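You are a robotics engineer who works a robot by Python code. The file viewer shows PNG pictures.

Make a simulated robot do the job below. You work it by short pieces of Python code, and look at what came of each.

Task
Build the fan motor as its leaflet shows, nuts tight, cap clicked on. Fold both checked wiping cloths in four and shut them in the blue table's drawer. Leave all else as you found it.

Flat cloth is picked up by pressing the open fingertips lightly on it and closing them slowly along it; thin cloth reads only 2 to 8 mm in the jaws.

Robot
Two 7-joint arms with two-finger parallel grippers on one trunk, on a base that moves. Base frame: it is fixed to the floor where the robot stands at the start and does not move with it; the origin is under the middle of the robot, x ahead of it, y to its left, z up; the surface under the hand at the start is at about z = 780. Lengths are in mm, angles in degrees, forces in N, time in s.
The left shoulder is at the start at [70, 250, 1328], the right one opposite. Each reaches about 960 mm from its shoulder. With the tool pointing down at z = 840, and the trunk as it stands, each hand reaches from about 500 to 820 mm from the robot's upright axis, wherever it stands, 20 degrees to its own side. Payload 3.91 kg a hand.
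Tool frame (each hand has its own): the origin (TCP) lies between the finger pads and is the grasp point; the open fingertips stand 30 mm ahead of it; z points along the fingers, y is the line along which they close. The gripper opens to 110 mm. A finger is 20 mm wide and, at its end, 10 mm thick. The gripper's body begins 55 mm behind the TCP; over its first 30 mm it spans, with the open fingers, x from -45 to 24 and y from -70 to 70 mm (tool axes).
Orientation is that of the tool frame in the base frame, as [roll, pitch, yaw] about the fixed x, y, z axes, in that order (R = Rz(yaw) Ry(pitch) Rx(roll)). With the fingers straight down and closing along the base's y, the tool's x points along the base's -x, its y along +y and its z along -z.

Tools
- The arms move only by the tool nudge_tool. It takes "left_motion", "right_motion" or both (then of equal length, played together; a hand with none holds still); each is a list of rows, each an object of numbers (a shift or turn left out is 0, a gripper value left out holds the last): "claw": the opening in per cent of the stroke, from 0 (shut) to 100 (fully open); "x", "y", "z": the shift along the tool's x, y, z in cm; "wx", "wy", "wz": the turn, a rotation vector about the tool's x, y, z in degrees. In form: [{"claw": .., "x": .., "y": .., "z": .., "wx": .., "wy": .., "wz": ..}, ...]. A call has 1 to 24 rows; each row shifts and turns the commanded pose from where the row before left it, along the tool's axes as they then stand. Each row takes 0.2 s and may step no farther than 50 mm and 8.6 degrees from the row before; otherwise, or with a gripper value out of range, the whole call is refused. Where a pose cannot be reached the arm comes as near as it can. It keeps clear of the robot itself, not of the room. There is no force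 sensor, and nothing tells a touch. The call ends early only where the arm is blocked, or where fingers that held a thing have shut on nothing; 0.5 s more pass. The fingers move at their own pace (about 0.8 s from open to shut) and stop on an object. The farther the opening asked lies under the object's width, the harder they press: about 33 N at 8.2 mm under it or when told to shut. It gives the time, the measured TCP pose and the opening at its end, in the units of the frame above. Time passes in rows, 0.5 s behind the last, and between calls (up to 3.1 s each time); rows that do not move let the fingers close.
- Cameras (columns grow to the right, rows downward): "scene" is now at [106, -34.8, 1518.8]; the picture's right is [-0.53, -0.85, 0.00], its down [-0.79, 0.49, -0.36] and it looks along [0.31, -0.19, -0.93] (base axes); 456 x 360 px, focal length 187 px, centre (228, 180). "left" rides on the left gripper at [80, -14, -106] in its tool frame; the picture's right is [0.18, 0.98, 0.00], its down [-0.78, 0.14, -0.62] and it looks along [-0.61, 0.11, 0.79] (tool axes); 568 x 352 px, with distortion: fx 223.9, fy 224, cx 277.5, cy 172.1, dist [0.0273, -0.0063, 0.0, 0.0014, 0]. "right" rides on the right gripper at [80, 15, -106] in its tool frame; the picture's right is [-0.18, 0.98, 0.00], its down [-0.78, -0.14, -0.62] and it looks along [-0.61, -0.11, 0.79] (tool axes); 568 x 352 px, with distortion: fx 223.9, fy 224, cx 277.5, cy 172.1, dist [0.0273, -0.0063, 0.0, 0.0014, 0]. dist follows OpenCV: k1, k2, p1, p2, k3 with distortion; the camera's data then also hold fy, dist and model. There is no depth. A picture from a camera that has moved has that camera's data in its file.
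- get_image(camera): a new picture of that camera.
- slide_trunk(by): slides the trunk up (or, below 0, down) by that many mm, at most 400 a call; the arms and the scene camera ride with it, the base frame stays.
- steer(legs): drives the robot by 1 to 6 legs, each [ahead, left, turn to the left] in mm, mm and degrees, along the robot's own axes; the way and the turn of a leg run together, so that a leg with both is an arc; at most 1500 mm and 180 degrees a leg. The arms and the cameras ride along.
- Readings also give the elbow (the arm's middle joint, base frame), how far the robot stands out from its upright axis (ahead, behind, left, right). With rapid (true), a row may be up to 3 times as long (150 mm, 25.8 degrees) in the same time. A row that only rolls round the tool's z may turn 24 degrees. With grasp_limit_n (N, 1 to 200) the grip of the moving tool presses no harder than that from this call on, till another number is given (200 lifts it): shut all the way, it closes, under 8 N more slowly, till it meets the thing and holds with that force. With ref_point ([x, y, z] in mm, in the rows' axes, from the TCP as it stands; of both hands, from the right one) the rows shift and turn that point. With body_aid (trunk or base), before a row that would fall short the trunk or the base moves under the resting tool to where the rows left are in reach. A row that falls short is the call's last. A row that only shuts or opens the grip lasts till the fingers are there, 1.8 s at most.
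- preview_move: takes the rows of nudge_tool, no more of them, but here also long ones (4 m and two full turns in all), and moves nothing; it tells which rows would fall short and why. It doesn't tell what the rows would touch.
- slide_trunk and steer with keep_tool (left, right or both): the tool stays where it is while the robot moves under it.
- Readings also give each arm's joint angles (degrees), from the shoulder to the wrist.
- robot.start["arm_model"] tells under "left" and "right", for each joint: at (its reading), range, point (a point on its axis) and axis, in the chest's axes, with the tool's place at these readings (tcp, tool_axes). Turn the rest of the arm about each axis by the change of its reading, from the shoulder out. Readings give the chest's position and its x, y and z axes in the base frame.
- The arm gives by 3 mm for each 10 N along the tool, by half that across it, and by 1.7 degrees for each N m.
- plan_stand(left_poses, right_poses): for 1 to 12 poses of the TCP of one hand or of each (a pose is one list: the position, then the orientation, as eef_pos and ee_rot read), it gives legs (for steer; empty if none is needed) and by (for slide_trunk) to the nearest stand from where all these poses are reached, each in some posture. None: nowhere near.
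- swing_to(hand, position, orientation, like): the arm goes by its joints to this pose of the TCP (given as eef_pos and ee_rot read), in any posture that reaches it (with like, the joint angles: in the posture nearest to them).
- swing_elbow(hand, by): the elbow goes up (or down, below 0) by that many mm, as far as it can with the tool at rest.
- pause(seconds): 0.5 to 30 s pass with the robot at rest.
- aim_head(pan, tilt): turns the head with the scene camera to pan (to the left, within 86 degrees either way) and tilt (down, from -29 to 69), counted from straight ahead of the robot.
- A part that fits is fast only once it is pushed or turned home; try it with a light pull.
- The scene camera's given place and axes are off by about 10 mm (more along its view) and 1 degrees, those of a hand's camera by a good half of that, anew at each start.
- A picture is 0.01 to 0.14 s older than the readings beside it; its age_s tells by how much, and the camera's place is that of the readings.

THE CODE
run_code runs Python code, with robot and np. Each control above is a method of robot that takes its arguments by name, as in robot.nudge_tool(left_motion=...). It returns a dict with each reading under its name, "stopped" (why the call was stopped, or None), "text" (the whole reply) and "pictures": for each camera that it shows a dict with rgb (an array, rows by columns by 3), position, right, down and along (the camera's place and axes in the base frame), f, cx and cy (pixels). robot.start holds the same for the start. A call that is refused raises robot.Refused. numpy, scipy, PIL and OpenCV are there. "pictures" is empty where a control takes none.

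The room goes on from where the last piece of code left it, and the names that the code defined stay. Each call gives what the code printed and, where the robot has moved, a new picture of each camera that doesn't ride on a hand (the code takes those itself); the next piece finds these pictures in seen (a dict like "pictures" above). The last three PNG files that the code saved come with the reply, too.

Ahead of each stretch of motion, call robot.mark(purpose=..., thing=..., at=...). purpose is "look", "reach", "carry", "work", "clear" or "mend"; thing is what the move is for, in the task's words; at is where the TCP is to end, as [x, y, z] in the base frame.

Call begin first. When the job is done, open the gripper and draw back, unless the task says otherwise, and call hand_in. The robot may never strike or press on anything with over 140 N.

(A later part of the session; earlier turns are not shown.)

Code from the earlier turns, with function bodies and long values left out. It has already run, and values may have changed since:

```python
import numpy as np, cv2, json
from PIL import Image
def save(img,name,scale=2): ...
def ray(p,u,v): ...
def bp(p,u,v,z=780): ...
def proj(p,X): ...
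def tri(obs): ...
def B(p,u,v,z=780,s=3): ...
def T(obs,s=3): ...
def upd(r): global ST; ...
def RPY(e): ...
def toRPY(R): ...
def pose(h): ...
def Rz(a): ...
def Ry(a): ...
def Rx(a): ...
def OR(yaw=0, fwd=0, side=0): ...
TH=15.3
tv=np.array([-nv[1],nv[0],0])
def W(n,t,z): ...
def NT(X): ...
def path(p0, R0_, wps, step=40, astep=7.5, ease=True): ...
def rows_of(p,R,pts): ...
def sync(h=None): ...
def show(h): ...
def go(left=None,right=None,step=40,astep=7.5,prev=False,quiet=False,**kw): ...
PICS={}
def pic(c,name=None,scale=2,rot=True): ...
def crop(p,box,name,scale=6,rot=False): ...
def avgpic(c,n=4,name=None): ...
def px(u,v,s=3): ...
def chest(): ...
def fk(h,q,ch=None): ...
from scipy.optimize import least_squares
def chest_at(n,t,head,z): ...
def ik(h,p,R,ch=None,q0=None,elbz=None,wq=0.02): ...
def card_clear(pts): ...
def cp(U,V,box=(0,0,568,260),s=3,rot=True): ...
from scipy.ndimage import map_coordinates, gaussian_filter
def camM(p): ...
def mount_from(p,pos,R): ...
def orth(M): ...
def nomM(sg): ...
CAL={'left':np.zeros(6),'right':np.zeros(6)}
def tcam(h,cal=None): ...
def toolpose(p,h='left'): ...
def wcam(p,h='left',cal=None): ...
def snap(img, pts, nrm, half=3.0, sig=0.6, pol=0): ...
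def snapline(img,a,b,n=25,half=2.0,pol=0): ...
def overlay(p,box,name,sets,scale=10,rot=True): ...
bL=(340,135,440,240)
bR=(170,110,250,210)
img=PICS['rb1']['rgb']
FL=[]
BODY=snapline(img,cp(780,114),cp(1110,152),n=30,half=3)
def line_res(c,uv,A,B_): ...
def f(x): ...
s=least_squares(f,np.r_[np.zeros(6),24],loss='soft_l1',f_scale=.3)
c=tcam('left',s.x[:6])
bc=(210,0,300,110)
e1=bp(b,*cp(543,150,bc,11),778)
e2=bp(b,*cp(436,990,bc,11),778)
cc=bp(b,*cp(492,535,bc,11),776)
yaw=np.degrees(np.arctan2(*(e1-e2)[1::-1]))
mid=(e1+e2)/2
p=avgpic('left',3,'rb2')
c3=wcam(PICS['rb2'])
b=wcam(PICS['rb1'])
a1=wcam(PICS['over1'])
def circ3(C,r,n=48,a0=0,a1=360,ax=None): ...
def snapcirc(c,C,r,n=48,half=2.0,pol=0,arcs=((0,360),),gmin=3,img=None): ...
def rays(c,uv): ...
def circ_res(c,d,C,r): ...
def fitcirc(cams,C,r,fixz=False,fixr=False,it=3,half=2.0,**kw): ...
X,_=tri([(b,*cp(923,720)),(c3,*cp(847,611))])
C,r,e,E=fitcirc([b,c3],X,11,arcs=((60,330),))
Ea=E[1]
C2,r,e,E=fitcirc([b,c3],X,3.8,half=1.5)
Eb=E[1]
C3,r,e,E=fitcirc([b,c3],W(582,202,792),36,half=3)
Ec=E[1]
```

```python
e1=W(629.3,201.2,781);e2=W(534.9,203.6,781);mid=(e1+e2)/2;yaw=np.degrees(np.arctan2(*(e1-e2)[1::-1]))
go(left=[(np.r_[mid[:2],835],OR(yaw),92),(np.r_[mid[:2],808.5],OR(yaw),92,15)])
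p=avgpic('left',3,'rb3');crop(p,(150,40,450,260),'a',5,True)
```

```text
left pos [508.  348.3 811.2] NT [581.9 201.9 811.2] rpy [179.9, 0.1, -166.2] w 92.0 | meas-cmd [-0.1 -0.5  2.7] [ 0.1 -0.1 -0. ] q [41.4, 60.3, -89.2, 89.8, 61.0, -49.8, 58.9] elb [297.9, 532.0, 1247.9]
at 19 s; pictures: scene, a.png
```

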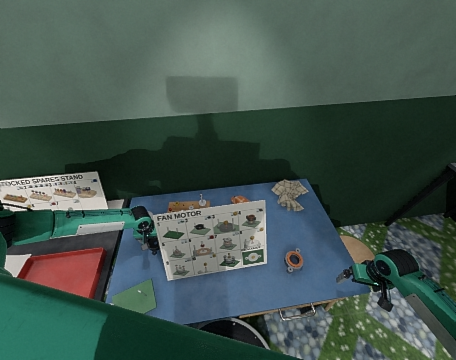

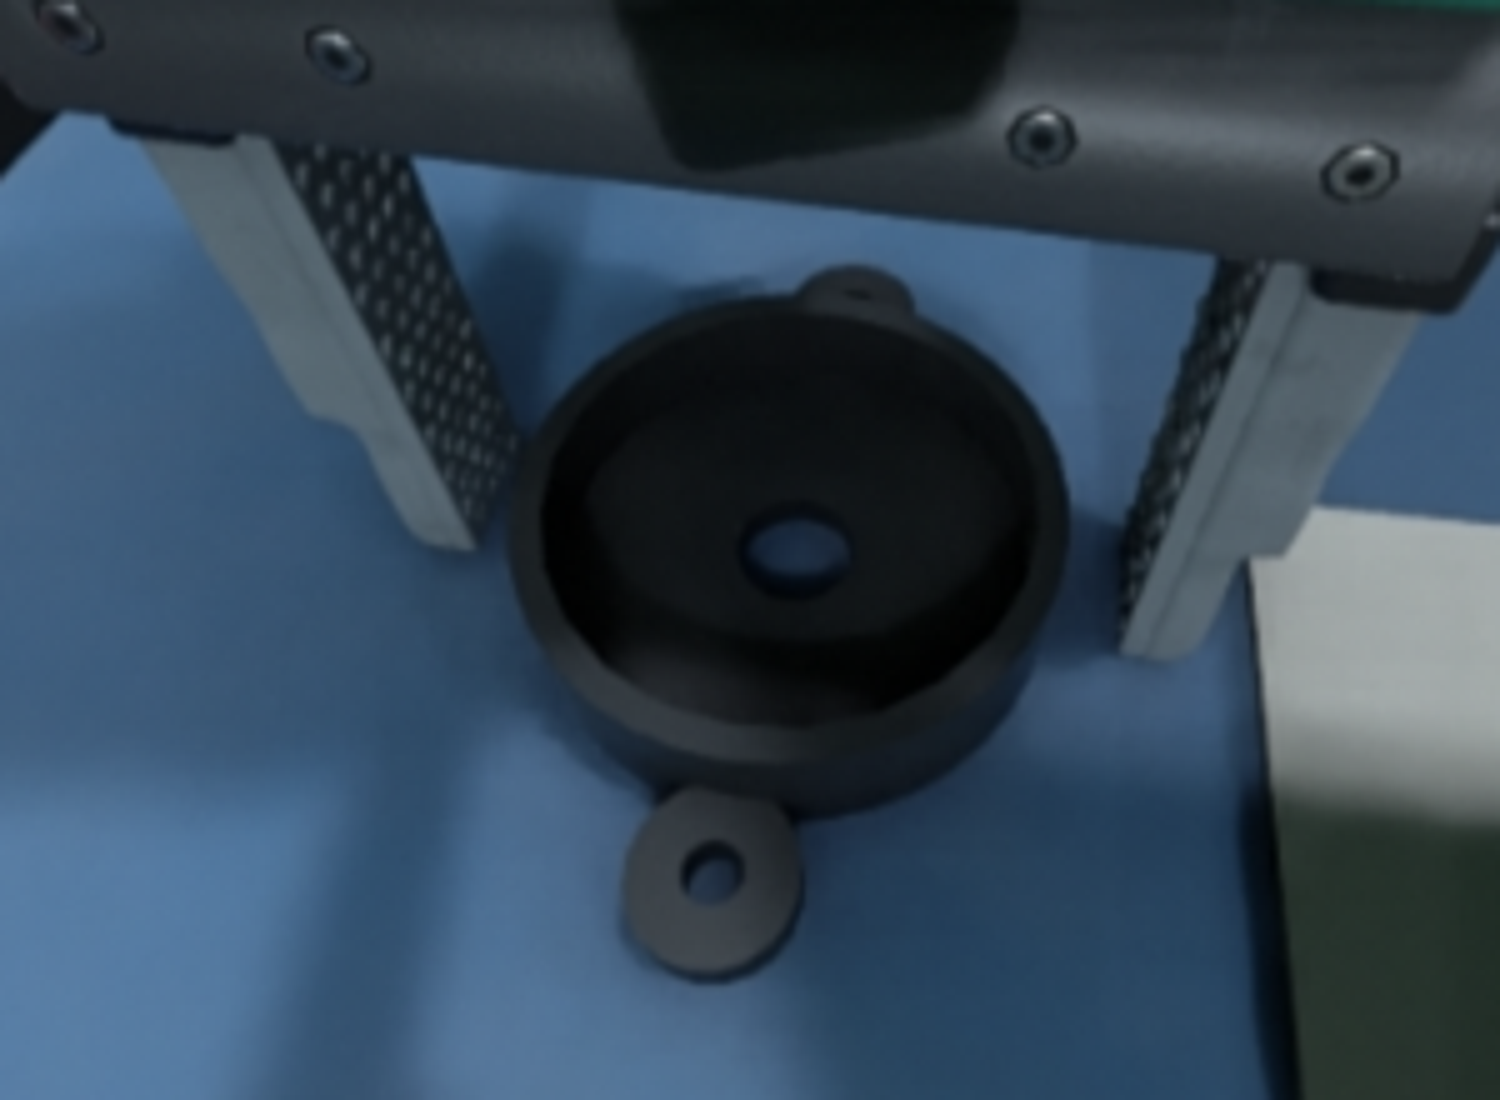

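```python
upd(robot.get_image(camera='left'));show('left')
c4=wcam(PICS['rb3']);b4=(150,40,450,260)
X,res=tri([(b,*cp(923,720)),(c3,*cp(847,611)),(c4,*cp(713,872,b4,5))]);print(NT(X),res)
X,res=tri([(c3,*cp(847,611)),(c4,*cp(713,872,b4,5))]);print(NT(X),res)
for k in('over1','rb1','rb2','rb3'):
    pos,R=toolpose(PICS[k]);print(k,NT(pos),toRPY(R).round(2))
```

```text
left pos [508.  348.3 811.2] NT [581.9 201.9 811.2] rpy [179.9, 0.1, -166.2] w 92.0 | meas-cmd [-0.1 -0.5  2.7] [ 0.1 -0.1 -0. ] q [41.4, 60.3, -89.2, 89.8, 61.0, -49.8, 58.9] elb [297.9, 532.0, 1247.9]
[534.6 203.8 781.5] [array([ 0.5, -0.5]), array([-0.,  0.]), array([-1. ,  0.8])]
[534.3 204.  781.7] [array([ 0.3, -0.3]), array([-0.5,  0.4])]
over1 [ 649.6  110.6 1125. ] [-1.7972e+02  5.0000e-02 -1.7473e+02]
rb1 [ 595.2  245.3 1000.1] [-1.7981e+02 -1.5000e-01 -1.6462e+02]
rb2 [582.4 213.4 885.1] [-179.8    -0.   -166.19]
rb3 [581.9 202.  810.9] [ 1.7989e+02  7.0000e-02 -1.6624e+02]
at 19 s; pictures: none, as the robot has not moved
```

```python
pg=np.r_[mid[:2],813.3];Rg=OR(yaw)
go(left=[(pg,Rg,84),(pg,Rg,76),(pg,Rg,70),(pg,Rg,55)])
p=avgpic('left',3,'rb4')
robot.mark(purpose='carry',thing='rear end bell',at=list(W(360,265,823)))
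go(left=[(pg+W(0,3,20),Rg,None,20),(pg+W(0,25,75),Rg,None,30)])
p=avgpic('left',3,'rb5');crop(p,(150,40,450,260),'a',5,True)
```

```text
left pos [508.5 348.5 813.9] NT [582.4 202.  813.9] rpy [-179.9, -0.2, -166.2] w 73.2 | meas-cmd [ 0.4 -0.3  0.6] [-0.1  0.2 -0. ] q [41.5, 60.6, -89.0, 90.2, 61.4, -50.1, 58.7] elb [296.8, 533.1, 1249.1]
left pos [501.6 372.4 889.2] NT [582.1 226.8 889.2] rpy [-179.8, -0.1, -166.2] w 73.2 | meas-cmd [ 0.1 -0.5  0.9] [-0.2  0.  -0. ] q [44.4, 69.7, -86.2, 100.5, 64.5, -55.3, 57.1] elb [268.9, 565.2, 1297.9]
at 22 s; pictures: scene, a.png
```

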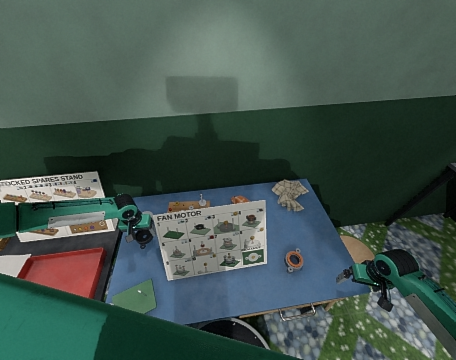

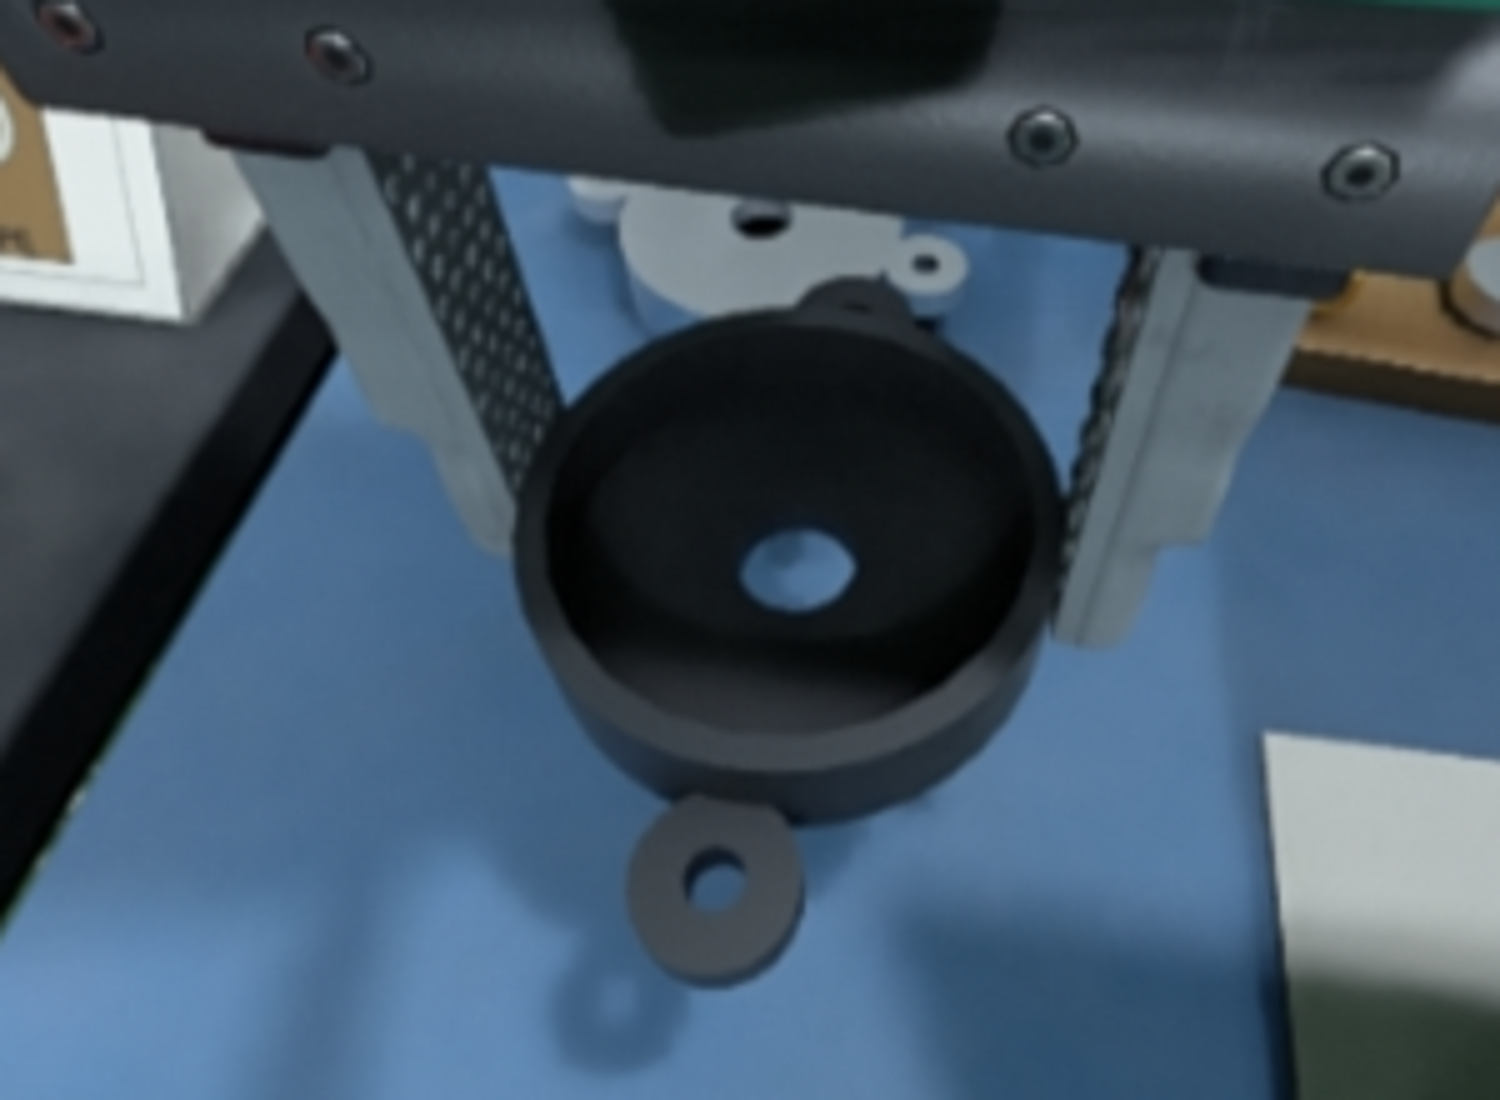

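```python
w=[(W(520,275,935),OR(TH-30),None),(W(450,305,935),OR(TH-72),None)]
r=go(left=w,prev=True)
if 'every row' in r['text']:
    go(left=w)
    p=avgpic('left',3,'j1');crop(p,(0,0,568,260),'a',3,True)
```

```text
10 rows: every row is in reach
left pos [353.2 412.5 935.3] NT [449.5 304.7 935.3] rpy [-179.9, 0.1, 123.4] w 73.2 | meas-cmd [-0.4 -0.4  0.3] [-0.1  0.   0.1] q [37.9, 89.4, -91.8, 120.9, 54.4, -46.4, -5.4] elb [174.8, 605.2, 1389.8]
at 25 s; pictures: scene, a.png
```

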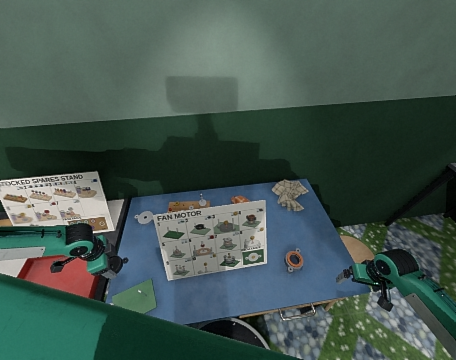

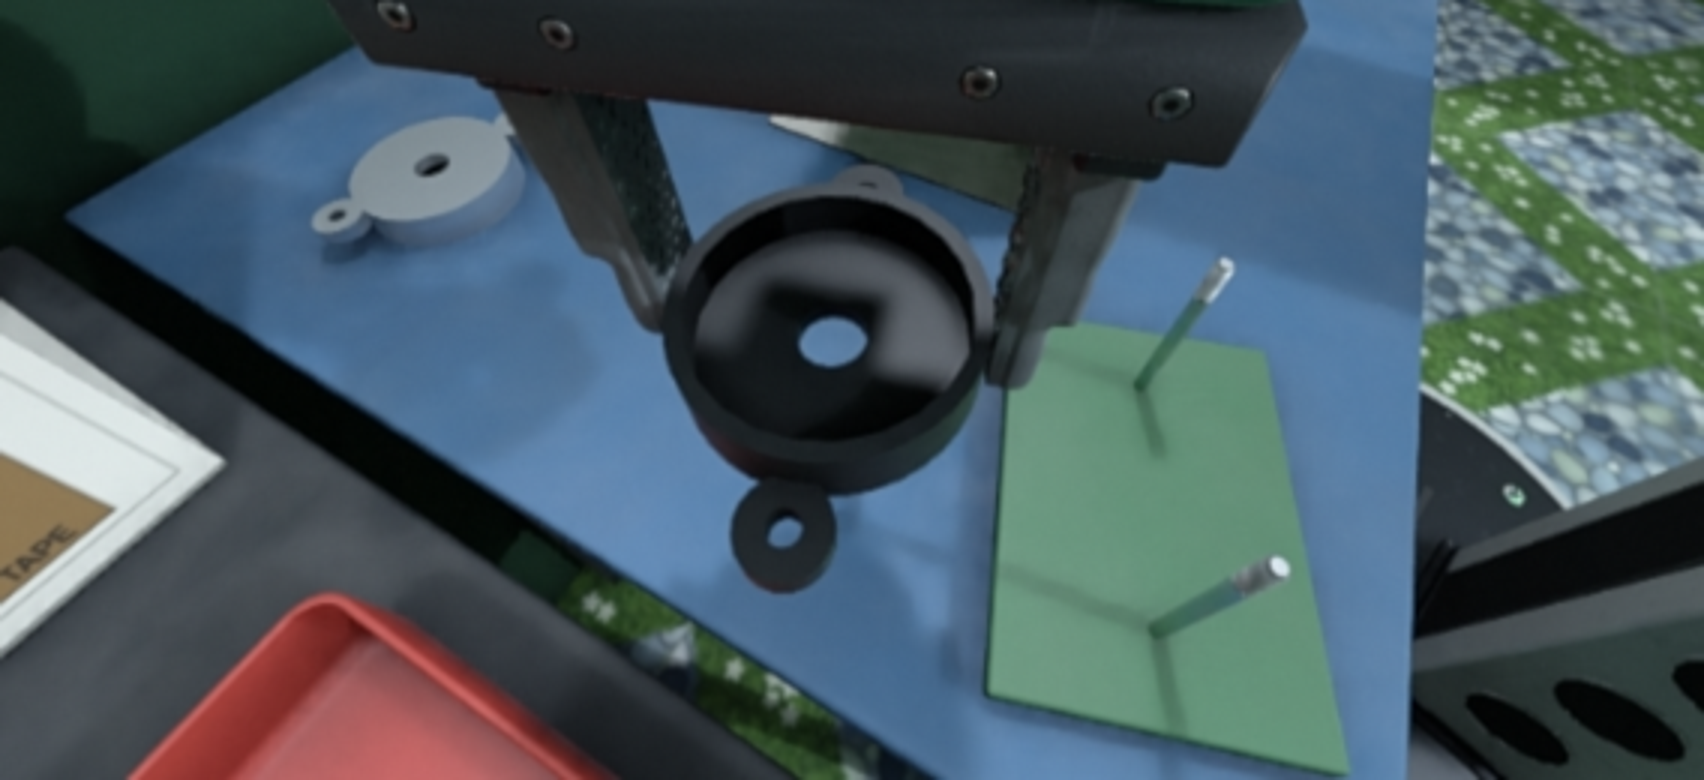

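```python
p=PICS['j1']
crop(p,(105,0,245,185),'a',7,True)
crop(p,(225,55,355,210),'b',8,True)
crop(PICS['rb5'],(225,55,355,210),'c',8,True)
```

```text
at 25 s; pictures: a.png, b.png, c.png
```

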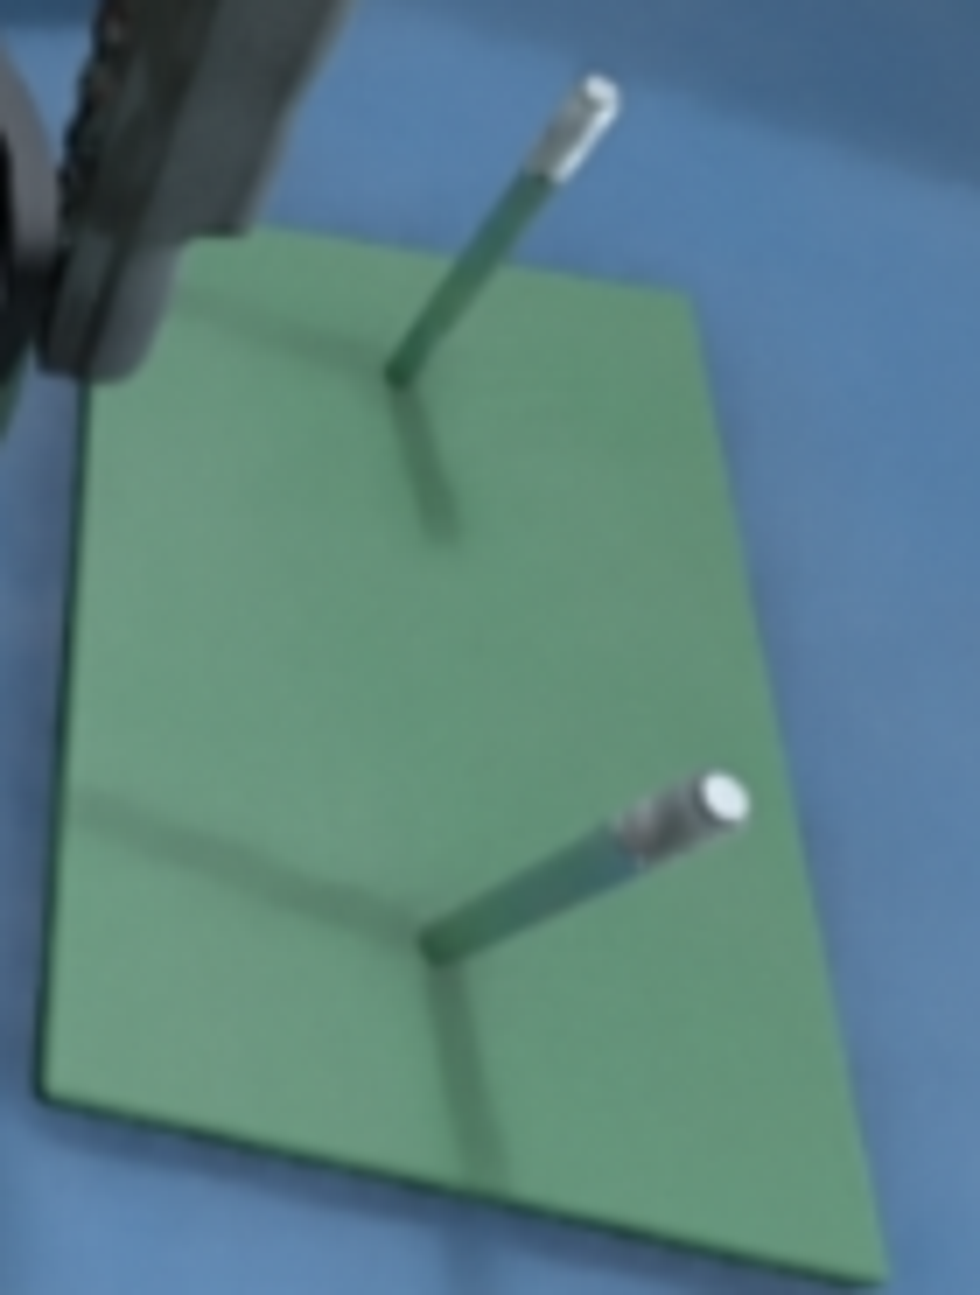

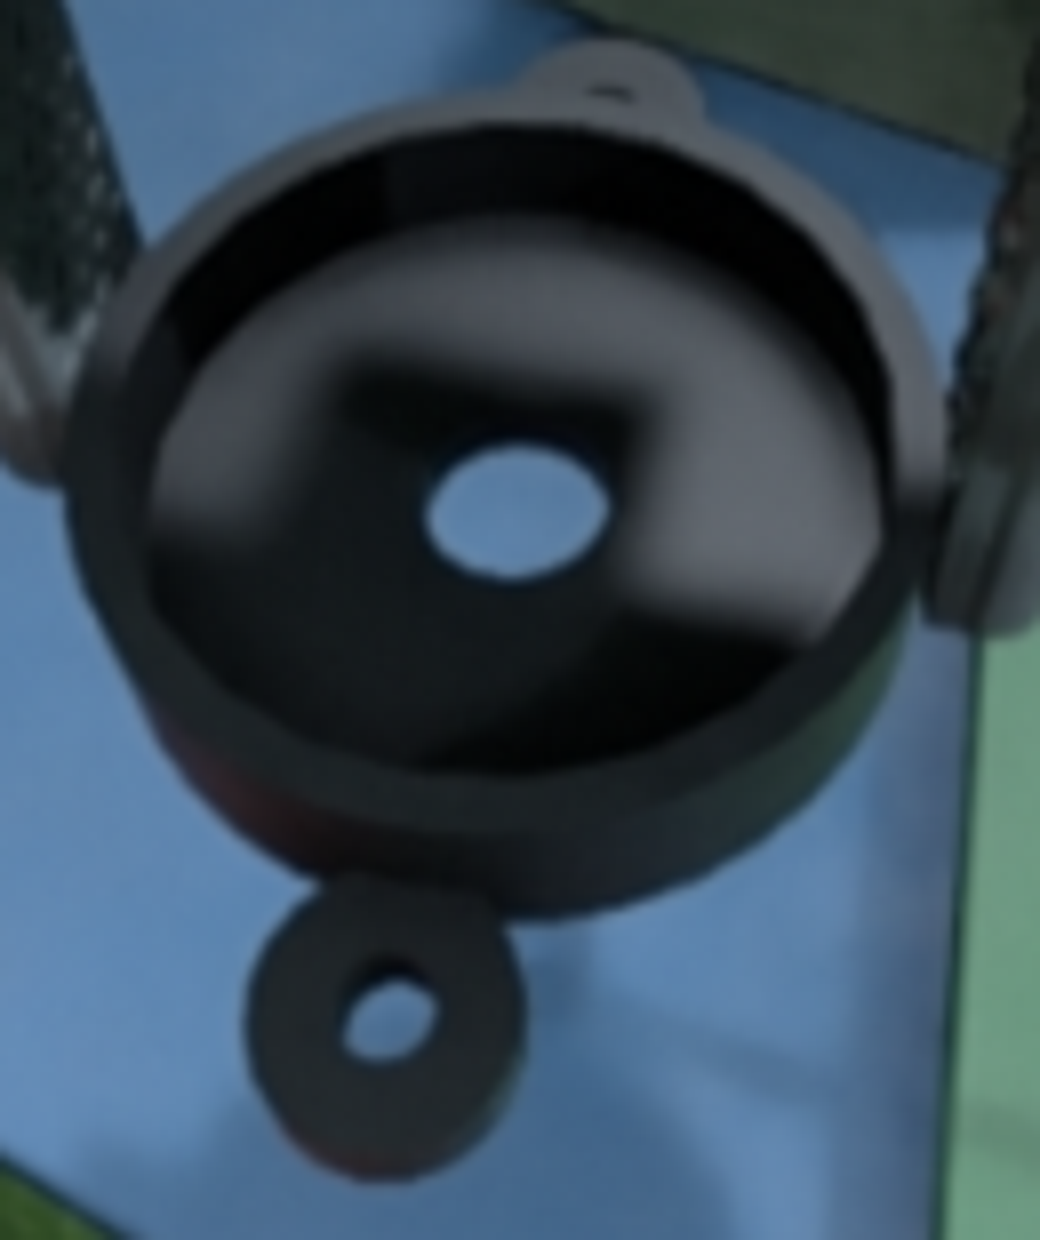

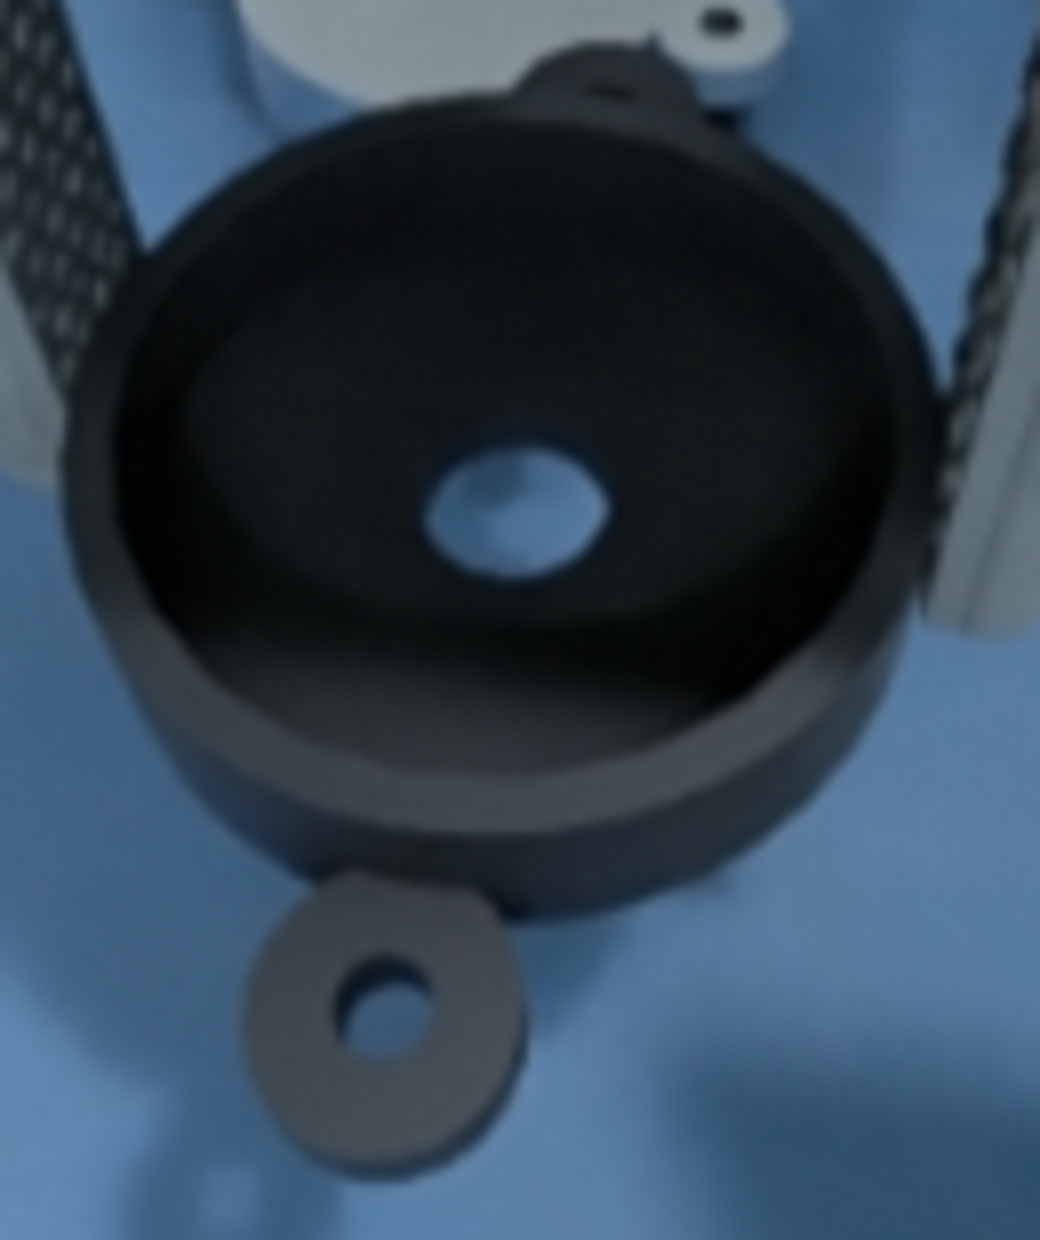

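```python
def circ_pts(c,pts,z,r=None,zfree=False):
    d=rays(c,pts);X=np.array([bp(c,*q,z) for q in pts]);m=X.mean(0)
    x0=np.r_[m,r if r else np.linalg.norm(X-m,axis=1).mean()]
    f=lambda x:np.r_[circ_res(c,d,x[:3],x[3]),(x[2]-z)*(1e-3 if zfree else 100),(x[3]-x0[3])*(100 if r else 1e-3)]
    s=least_squares(f,x0);return s.x.round(2),s.fun[:-2].round(1)
bb=(225,55,355,210)
tc=tcam('left');tc['rgb']=PICS['j1']['rgb']
rim=[cp(*q,bb,8) for q in[(62,490),(78,385),(160,240),(300,137),(470,90),(760,160),(880,262),(943,420),(490,835),(300,797),(700,788)]]
bot=[cp(*q,bb,8) for q in[(530,922),(700,877),(800,800),(860,722),(300,872),(220,805)]]
print(circ_pts(tc,rim,12,37,True));print(circ_pts(tc,rim,12));print(circ_pts(tc,bot,32.7))
for z in(24,26.7,29):
    print(z,bp(tc,*cp(384,1007,bb,8),z).round(2),bp(tc,*cp(604,40,bb,8),z).round(2),bp(tc,*cp(612,88,bb,8),z).round(2),bp(tc,*cp(380,1182,bb,8),z).round(2))
j1=wcam(PICS['j1']);ba=(105,0,245,185)
for b_,t_ in[((438,948),(723,798)),((399,373),(597,90))]:
    F=bp(j1,*cp(*b_,ba,7),791);d=ray(j1,*cp(*t_,ba,7));c=j1['position']
    s_=((F-c)[:2]@d[:2])/(d[:2]@d[:2]);print(NT(F),NT(c+s_*d))
cs=[bp(j1,*cp(*q_,ba,7),791) for q_ in[(45,1093),(888,1282),(690,297)]]
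print([NT(c) for c in cs],np.linalg.norm(cs[0]-cs[1]),np.linalg.norm(cs[2]-cs[1]),(cs[0]-cs[1])@(cs[2]-cs[1]))
```

```text
(array([ 2.68,  0.56, 16.56, 37.  ]), array([-0.3, -0.6, -0.1,  0.6,  1. , -0.7, -0.3, -0.1,  0.4, -0. ,  0.2]))
(array([ 5.73, -0.3 , 12.  , 35.65]), array([-0.3, -0.6, -0.1,  0.6,  1. , -0.7, -0.3, -0.1,  0.4, -0. ,  0.2]))
(array([ 6.69, -0.74, 32.7 , 33.85]), array([-0.1,  0.1, -0.2,  0.1,  0.2, -0.1]))
24 [50.13 -0.37 24.  ] [-50.21   1.55  24.  ] [-43.36  -0.51  24.  ] [61.22 -2.99 24.  ]
26.7 [49.4   0.09 26.7 ] [-52.99   2.05  26.7 ] [-45.99  -0.05  26.7 ] [60.71 -2.58 26.7 ]
29 [48.77  0.48 29.  ] [-55.35   2.48  29.  ] [-48.24   0.34  29.  ] [60.27 -2.23 29.  ]
[335.6 297.3 791. ] [335.1 297.7 874.7]
[362.7 209.  791. ] [362.1 209.2 873.8]
[array([378.5, 339.9, 791. ]), array([276.8, 307.8, 791. ]), array([319.5, 168.1, 791. ])] 106.58410393369375 146.08491203986804 -151.51873750937776
at 25 s; pictures: none, as the robot has not moved
```

```python
SA=W(335.1,297.7,874.3);SB=W(362.1,209.2,874.3)
def jig():
    m=(SA+SB)/2;y=np.degrees(np.arctan2(*(SB-SA)[1::-1]));return m,y
m,jy=jig();Rj=OR(jy)
off=np.array([2.5,0.5,0]);ph=m-Rj@off;ph[2]=913.5
w=[(ph+[0,0,8]+W(25,10,0),Rj,None),(ph,Rj,None,15)]
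r=go(left=w,prev=True)
if 'every row' in r['text']:
    go(left=w)
    p=avgpic('left',3,'j2');crop(p,(200,20,380,230),'a',6,True);crop(p,(280,50,335,105),'b',18,True)
```

```text
5 rows: every row is in reach
left pos [269.4 334.  914.2] NT [348.  251.1 914.2] rpy [-179.8, 0.1, 122.5] w 73.2 | meas-cmd [-0.9 -0.1  0.7] [-0.2  0.1  0.2] q [36.3, 83.6, -103.7, 130.8, 30.0, -50.3, 19.0] elb [195.0, 598.9, 1354.0]
at 26 s; pictures: scene, a.png, b.png
```

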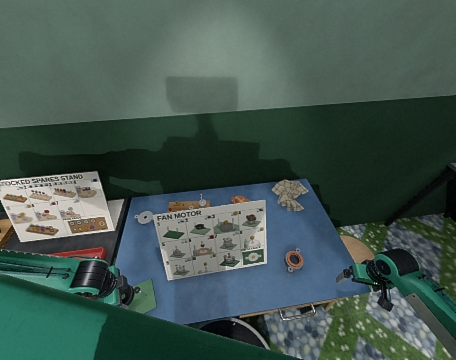

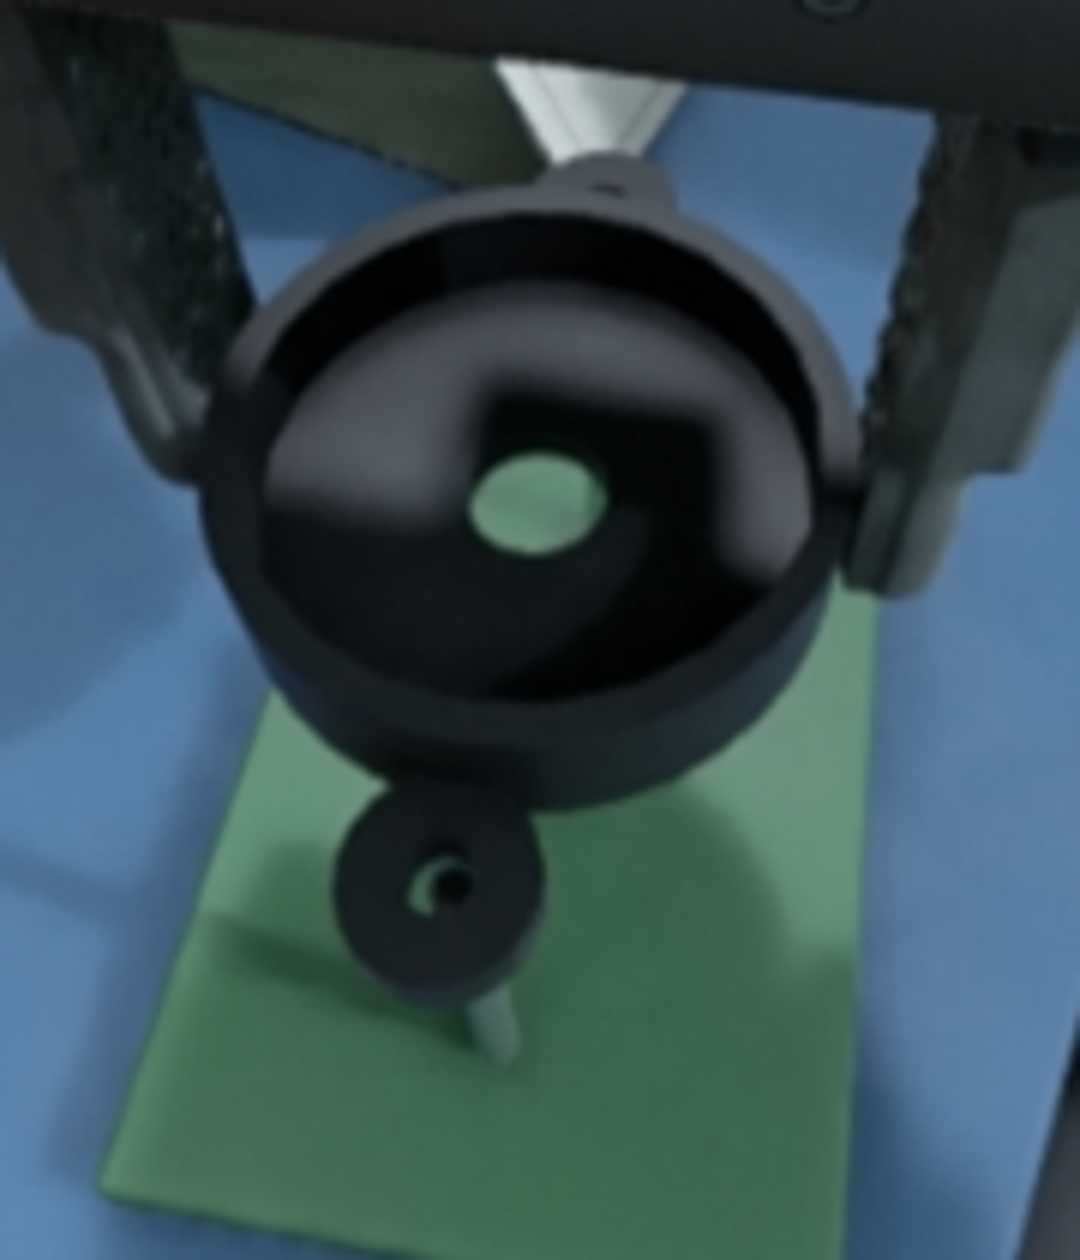

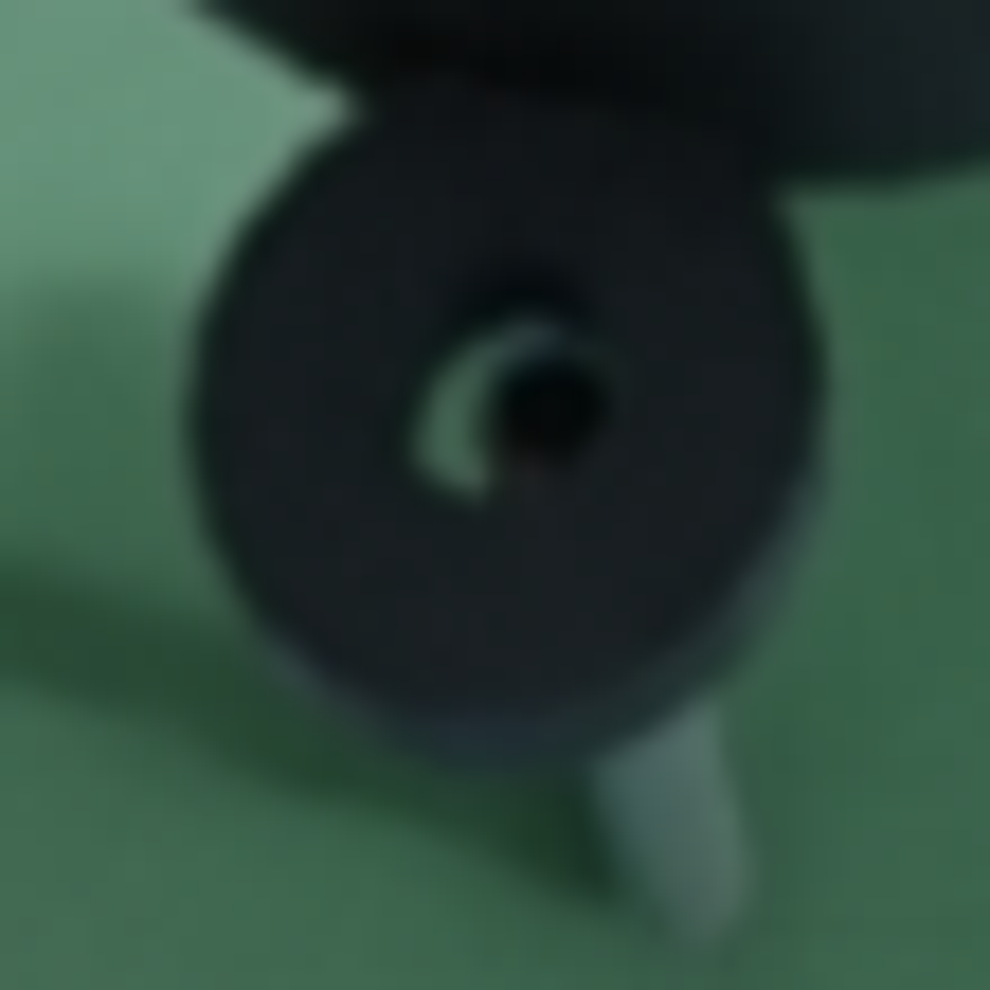

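```python
j2=wcam(PICS['j2']);be=(280,50,335,105);bj=(200,20,380,230)
X,res=tri([(j1,*cp(723,798,ba,7)),(j2,*cp(552,408,be,18))]);print('top',NT(X),res)
X,res=tri([(j1,*cp(438,948,ba,7)),(j2,*cp(690,885,be,18))]);print('foot',NT(X),res)
X,res=tri([(j1,*cp(45,1093,ba,7)),(j2,*cp(100,1190,bj,6))]);print('corner',NT(X),res)
pos,R=toolpose(PICS['j2'])
Xt=bp(j2,*cp(552,408,be,18),874.3);print('tip in tool',R.T@(Xt-pos), 'ear world',NT(pos+R@[48.8,.45,32.7]),NT(pos+R@[-43.8,.6,32.7]),'tip',NT(Xt))
def seg(A,B_,n=30): return np.array(A)+(np.array(B_)-np.array(A))*np.linspace(0,1,n)[:,None]
sets=[proj(j2,circ3(SA,2.2,16)),proj(j2,circ3(np.r_[SA[:2],791],3,16)),proj(j2,np.r_[seg(cs[0],cs[1]),seg(cs[1],cs[2]),seg(cs[0],cs[0]+cs[2]-cs[1])])]
overlay(PICS['j2'],(200,10,380,200),'a',sets,7)
```

```text
top [334.6 296.1 872.8] [array([0.2, 1. ]), array([ 0.1, -1.1])]
foot [335.  295.5 787.7] [array([0.1, 0.9]), array([ 0.1, -0.9])]
corner [378.3 338.5 786.1] [array([0. , 0.9]), array([ 0.2, -1. ])]
tip in tool [46.62308994  0.39095671 39.680091  ] ear world [334.  297.9 881.3] [361.5 209.5 881.3] tip [334.5 295.8 874.3]
at 26 s; pictures: a.png
```

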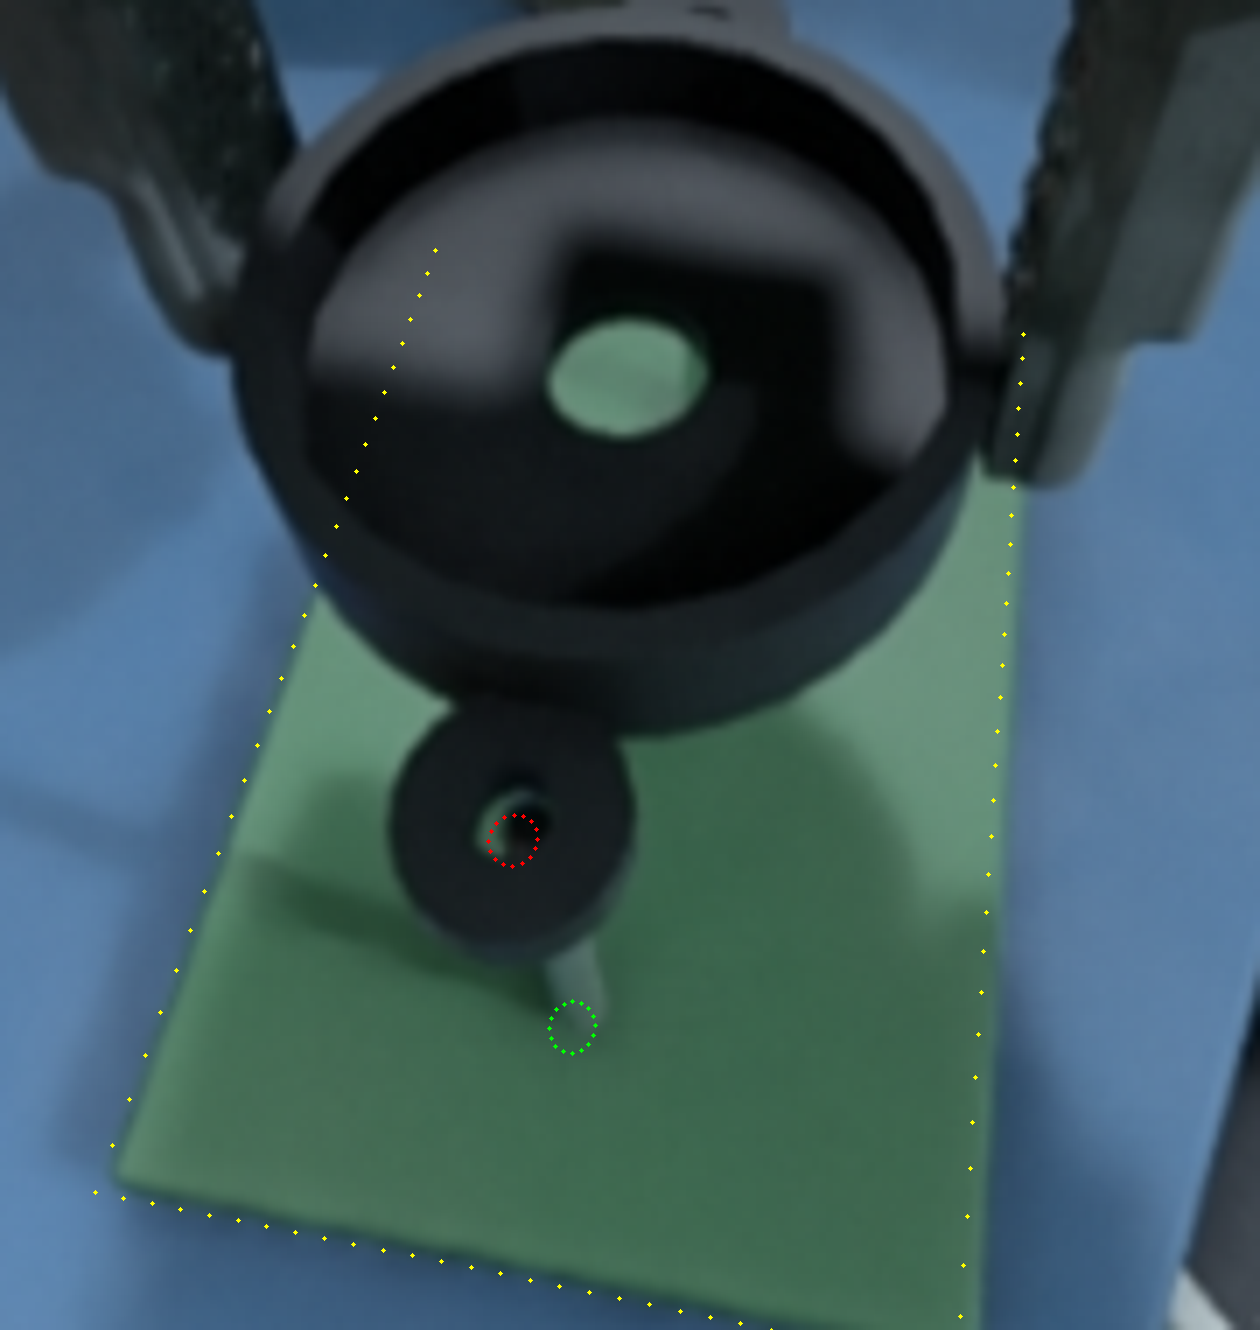

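```python
def edge_dir(c,A,B_,z,half=3,n=30,pol=0,img=None):
    a,b_=proj(c,[A,B_]);e=snapline(c['rgb'] if img is None else img,a,b_,n,half,pol)
    X=np.array([bp(c,*q,z) for q in e])[:,:2];m=X.mean(0)
    for k in range(3):
        u=np.linalg.svd(X-m)[2][0];d=(X-m)@np.array([-u[1],u[0]]);ok=np.abs(d)<max(2*d.std(),.15);X=X[ok];m=X.mean(0)
    if u@(np.array(B_)-A)[:2]<0:u=-u
    return np.degrees(np.arctan2(u[1],u[0])),NT(np.r_[m,z]),round(d.std(),2),len(X)
def chroma(img):
    f=img.astype(float);g=(f[...,1]-f[...,2])/(f.sum(-1)+20)*600+128
    return np.stack([g,g,g],-1)
c4_=cs[0]+cs[2]-cs[1]
for c in(j1,j2):
    im=chroma(c['rgb'])
    print(edge_dir(c,cs[1]+.1*(cs[2]-cs[1]),cs[1]+.8*(cs[2]-cs[1]),791,img=im))
    print(edge_dir(c,cs[0]+.03*(c4_-cs[0]),cs[0]+.5*(c4_-cs[0]),791,img=im))
    print(edge_dir(c,cs[0]+.05*(cs[1]-cs[0]),cs[0]+.95*(cs[1]-cs[0]),791,img=im))
print(jy)
```

```text
(np.float64(-57.68148917874428), array([294.3, 249.4, 791. ]), np.float64(0.06), 28)
(np.float64(-57.50229116947413), array([390.7, 305.4, 791. ]), np.float64(0.1), 29)
(np.float64(-147.3269162416227), array([326.8, 324.9, 791. ]), np.float64(0.07), 30)
(np.float64(-57.5671409738093), array([293.6, 245. , 791. ]), np.float64(0.14), 23)
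(np.float64(-56.986602734368944), array([388.6, 305.2, 791. ]), np.float64(0.08), 26)
(np.float64(-147.32351192357842), array([325.5, 322.5, 791. ]), np.float64(0.06), 29)
-57.7338518914638
at 26 s; pictures: none, as the robot has not moved
```

```python
SA=W(334.6,295.9,874);SB=SA+92.5*np.array([np.cos(np.radians(-57.5)),np.sin(np.radians(-57.5)),0])
m,jy=jig();Rj=OR(jy-0.1)
ph=m-Rj@off;print(NT(ph))
ph=ph+np.array([0.4,0,0])
go(left=[(np.r_[ph[:2],910],Rj,None),(np.r_[ph[:2],910],Rj,None),(np.r_[ph[:2],899],Rj,None,3)])
p=avgpic('left',3,'j3');crop(p,(200,20,380,230),'a',6,True)
```

```text
[348.5 249.2 874. ]
left pos [270.5 332.3 898.6] NT [348.6 249.1 898.6] rpy [-179.8, 0.1, 122.5] w 73.2 | meas-cmd [-0.3 -0.  -0.4] [-0.2  0.1  0.1] q [35.3, 81.5, -103.8, 128.6, 28.9, -49.7, 20.1] elb [201.8, 596.1, 1341.0]
at 28 s; pictures: scene, a.png
```

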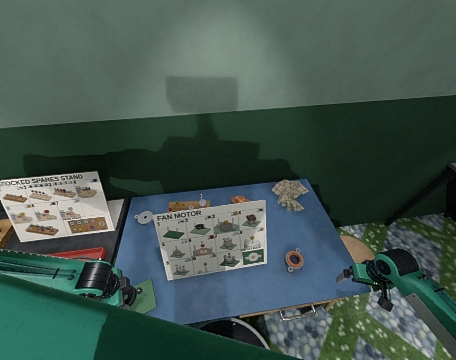

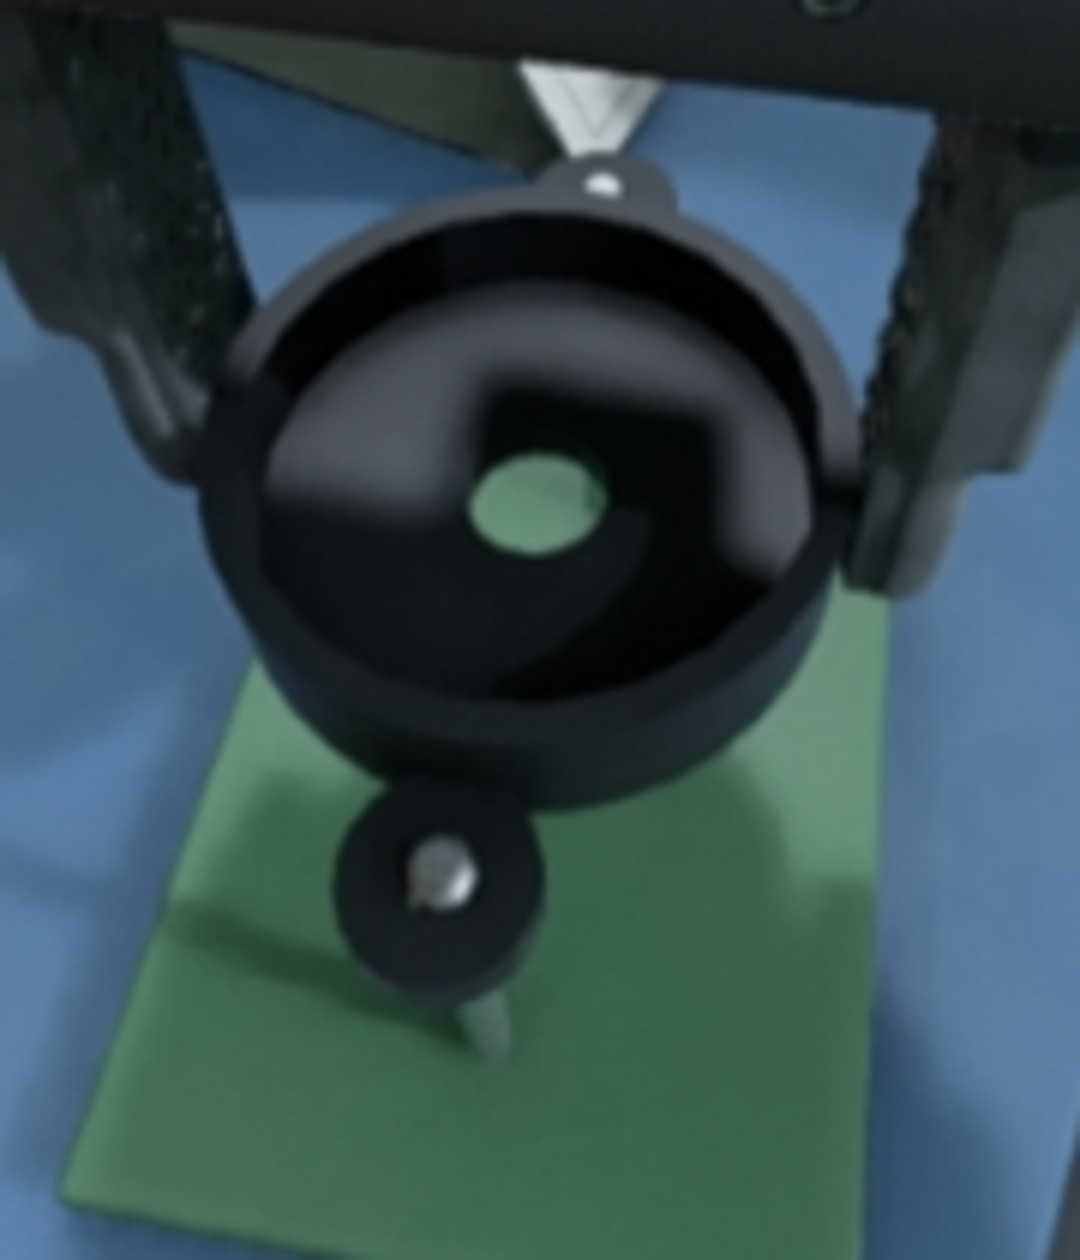

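```python
go(left=[(np.r_[ph[:2],832],Rj,None,12),(np.r_[ph[:2],821],Rj,None,4)])
p=avgpic('left',3,'j4');crop(p,(200,20,380,230),'a',6,True)
```

```text
left pos [269.9 332.  825.9] NT [347.9 249.  825.9] rpy [179.8, 0.0, 122.6] w 73.2 | meas-cmd [-0.9 -0.3  4.9] [ 0.1 -0.2  0.2] q [30.3, 73.0, -103.8, 117.3, 24.1, -45.3, 24.3] elb [223.0, 578.0, 1289.0]
at 30 s; pictures: scene, a.png
```

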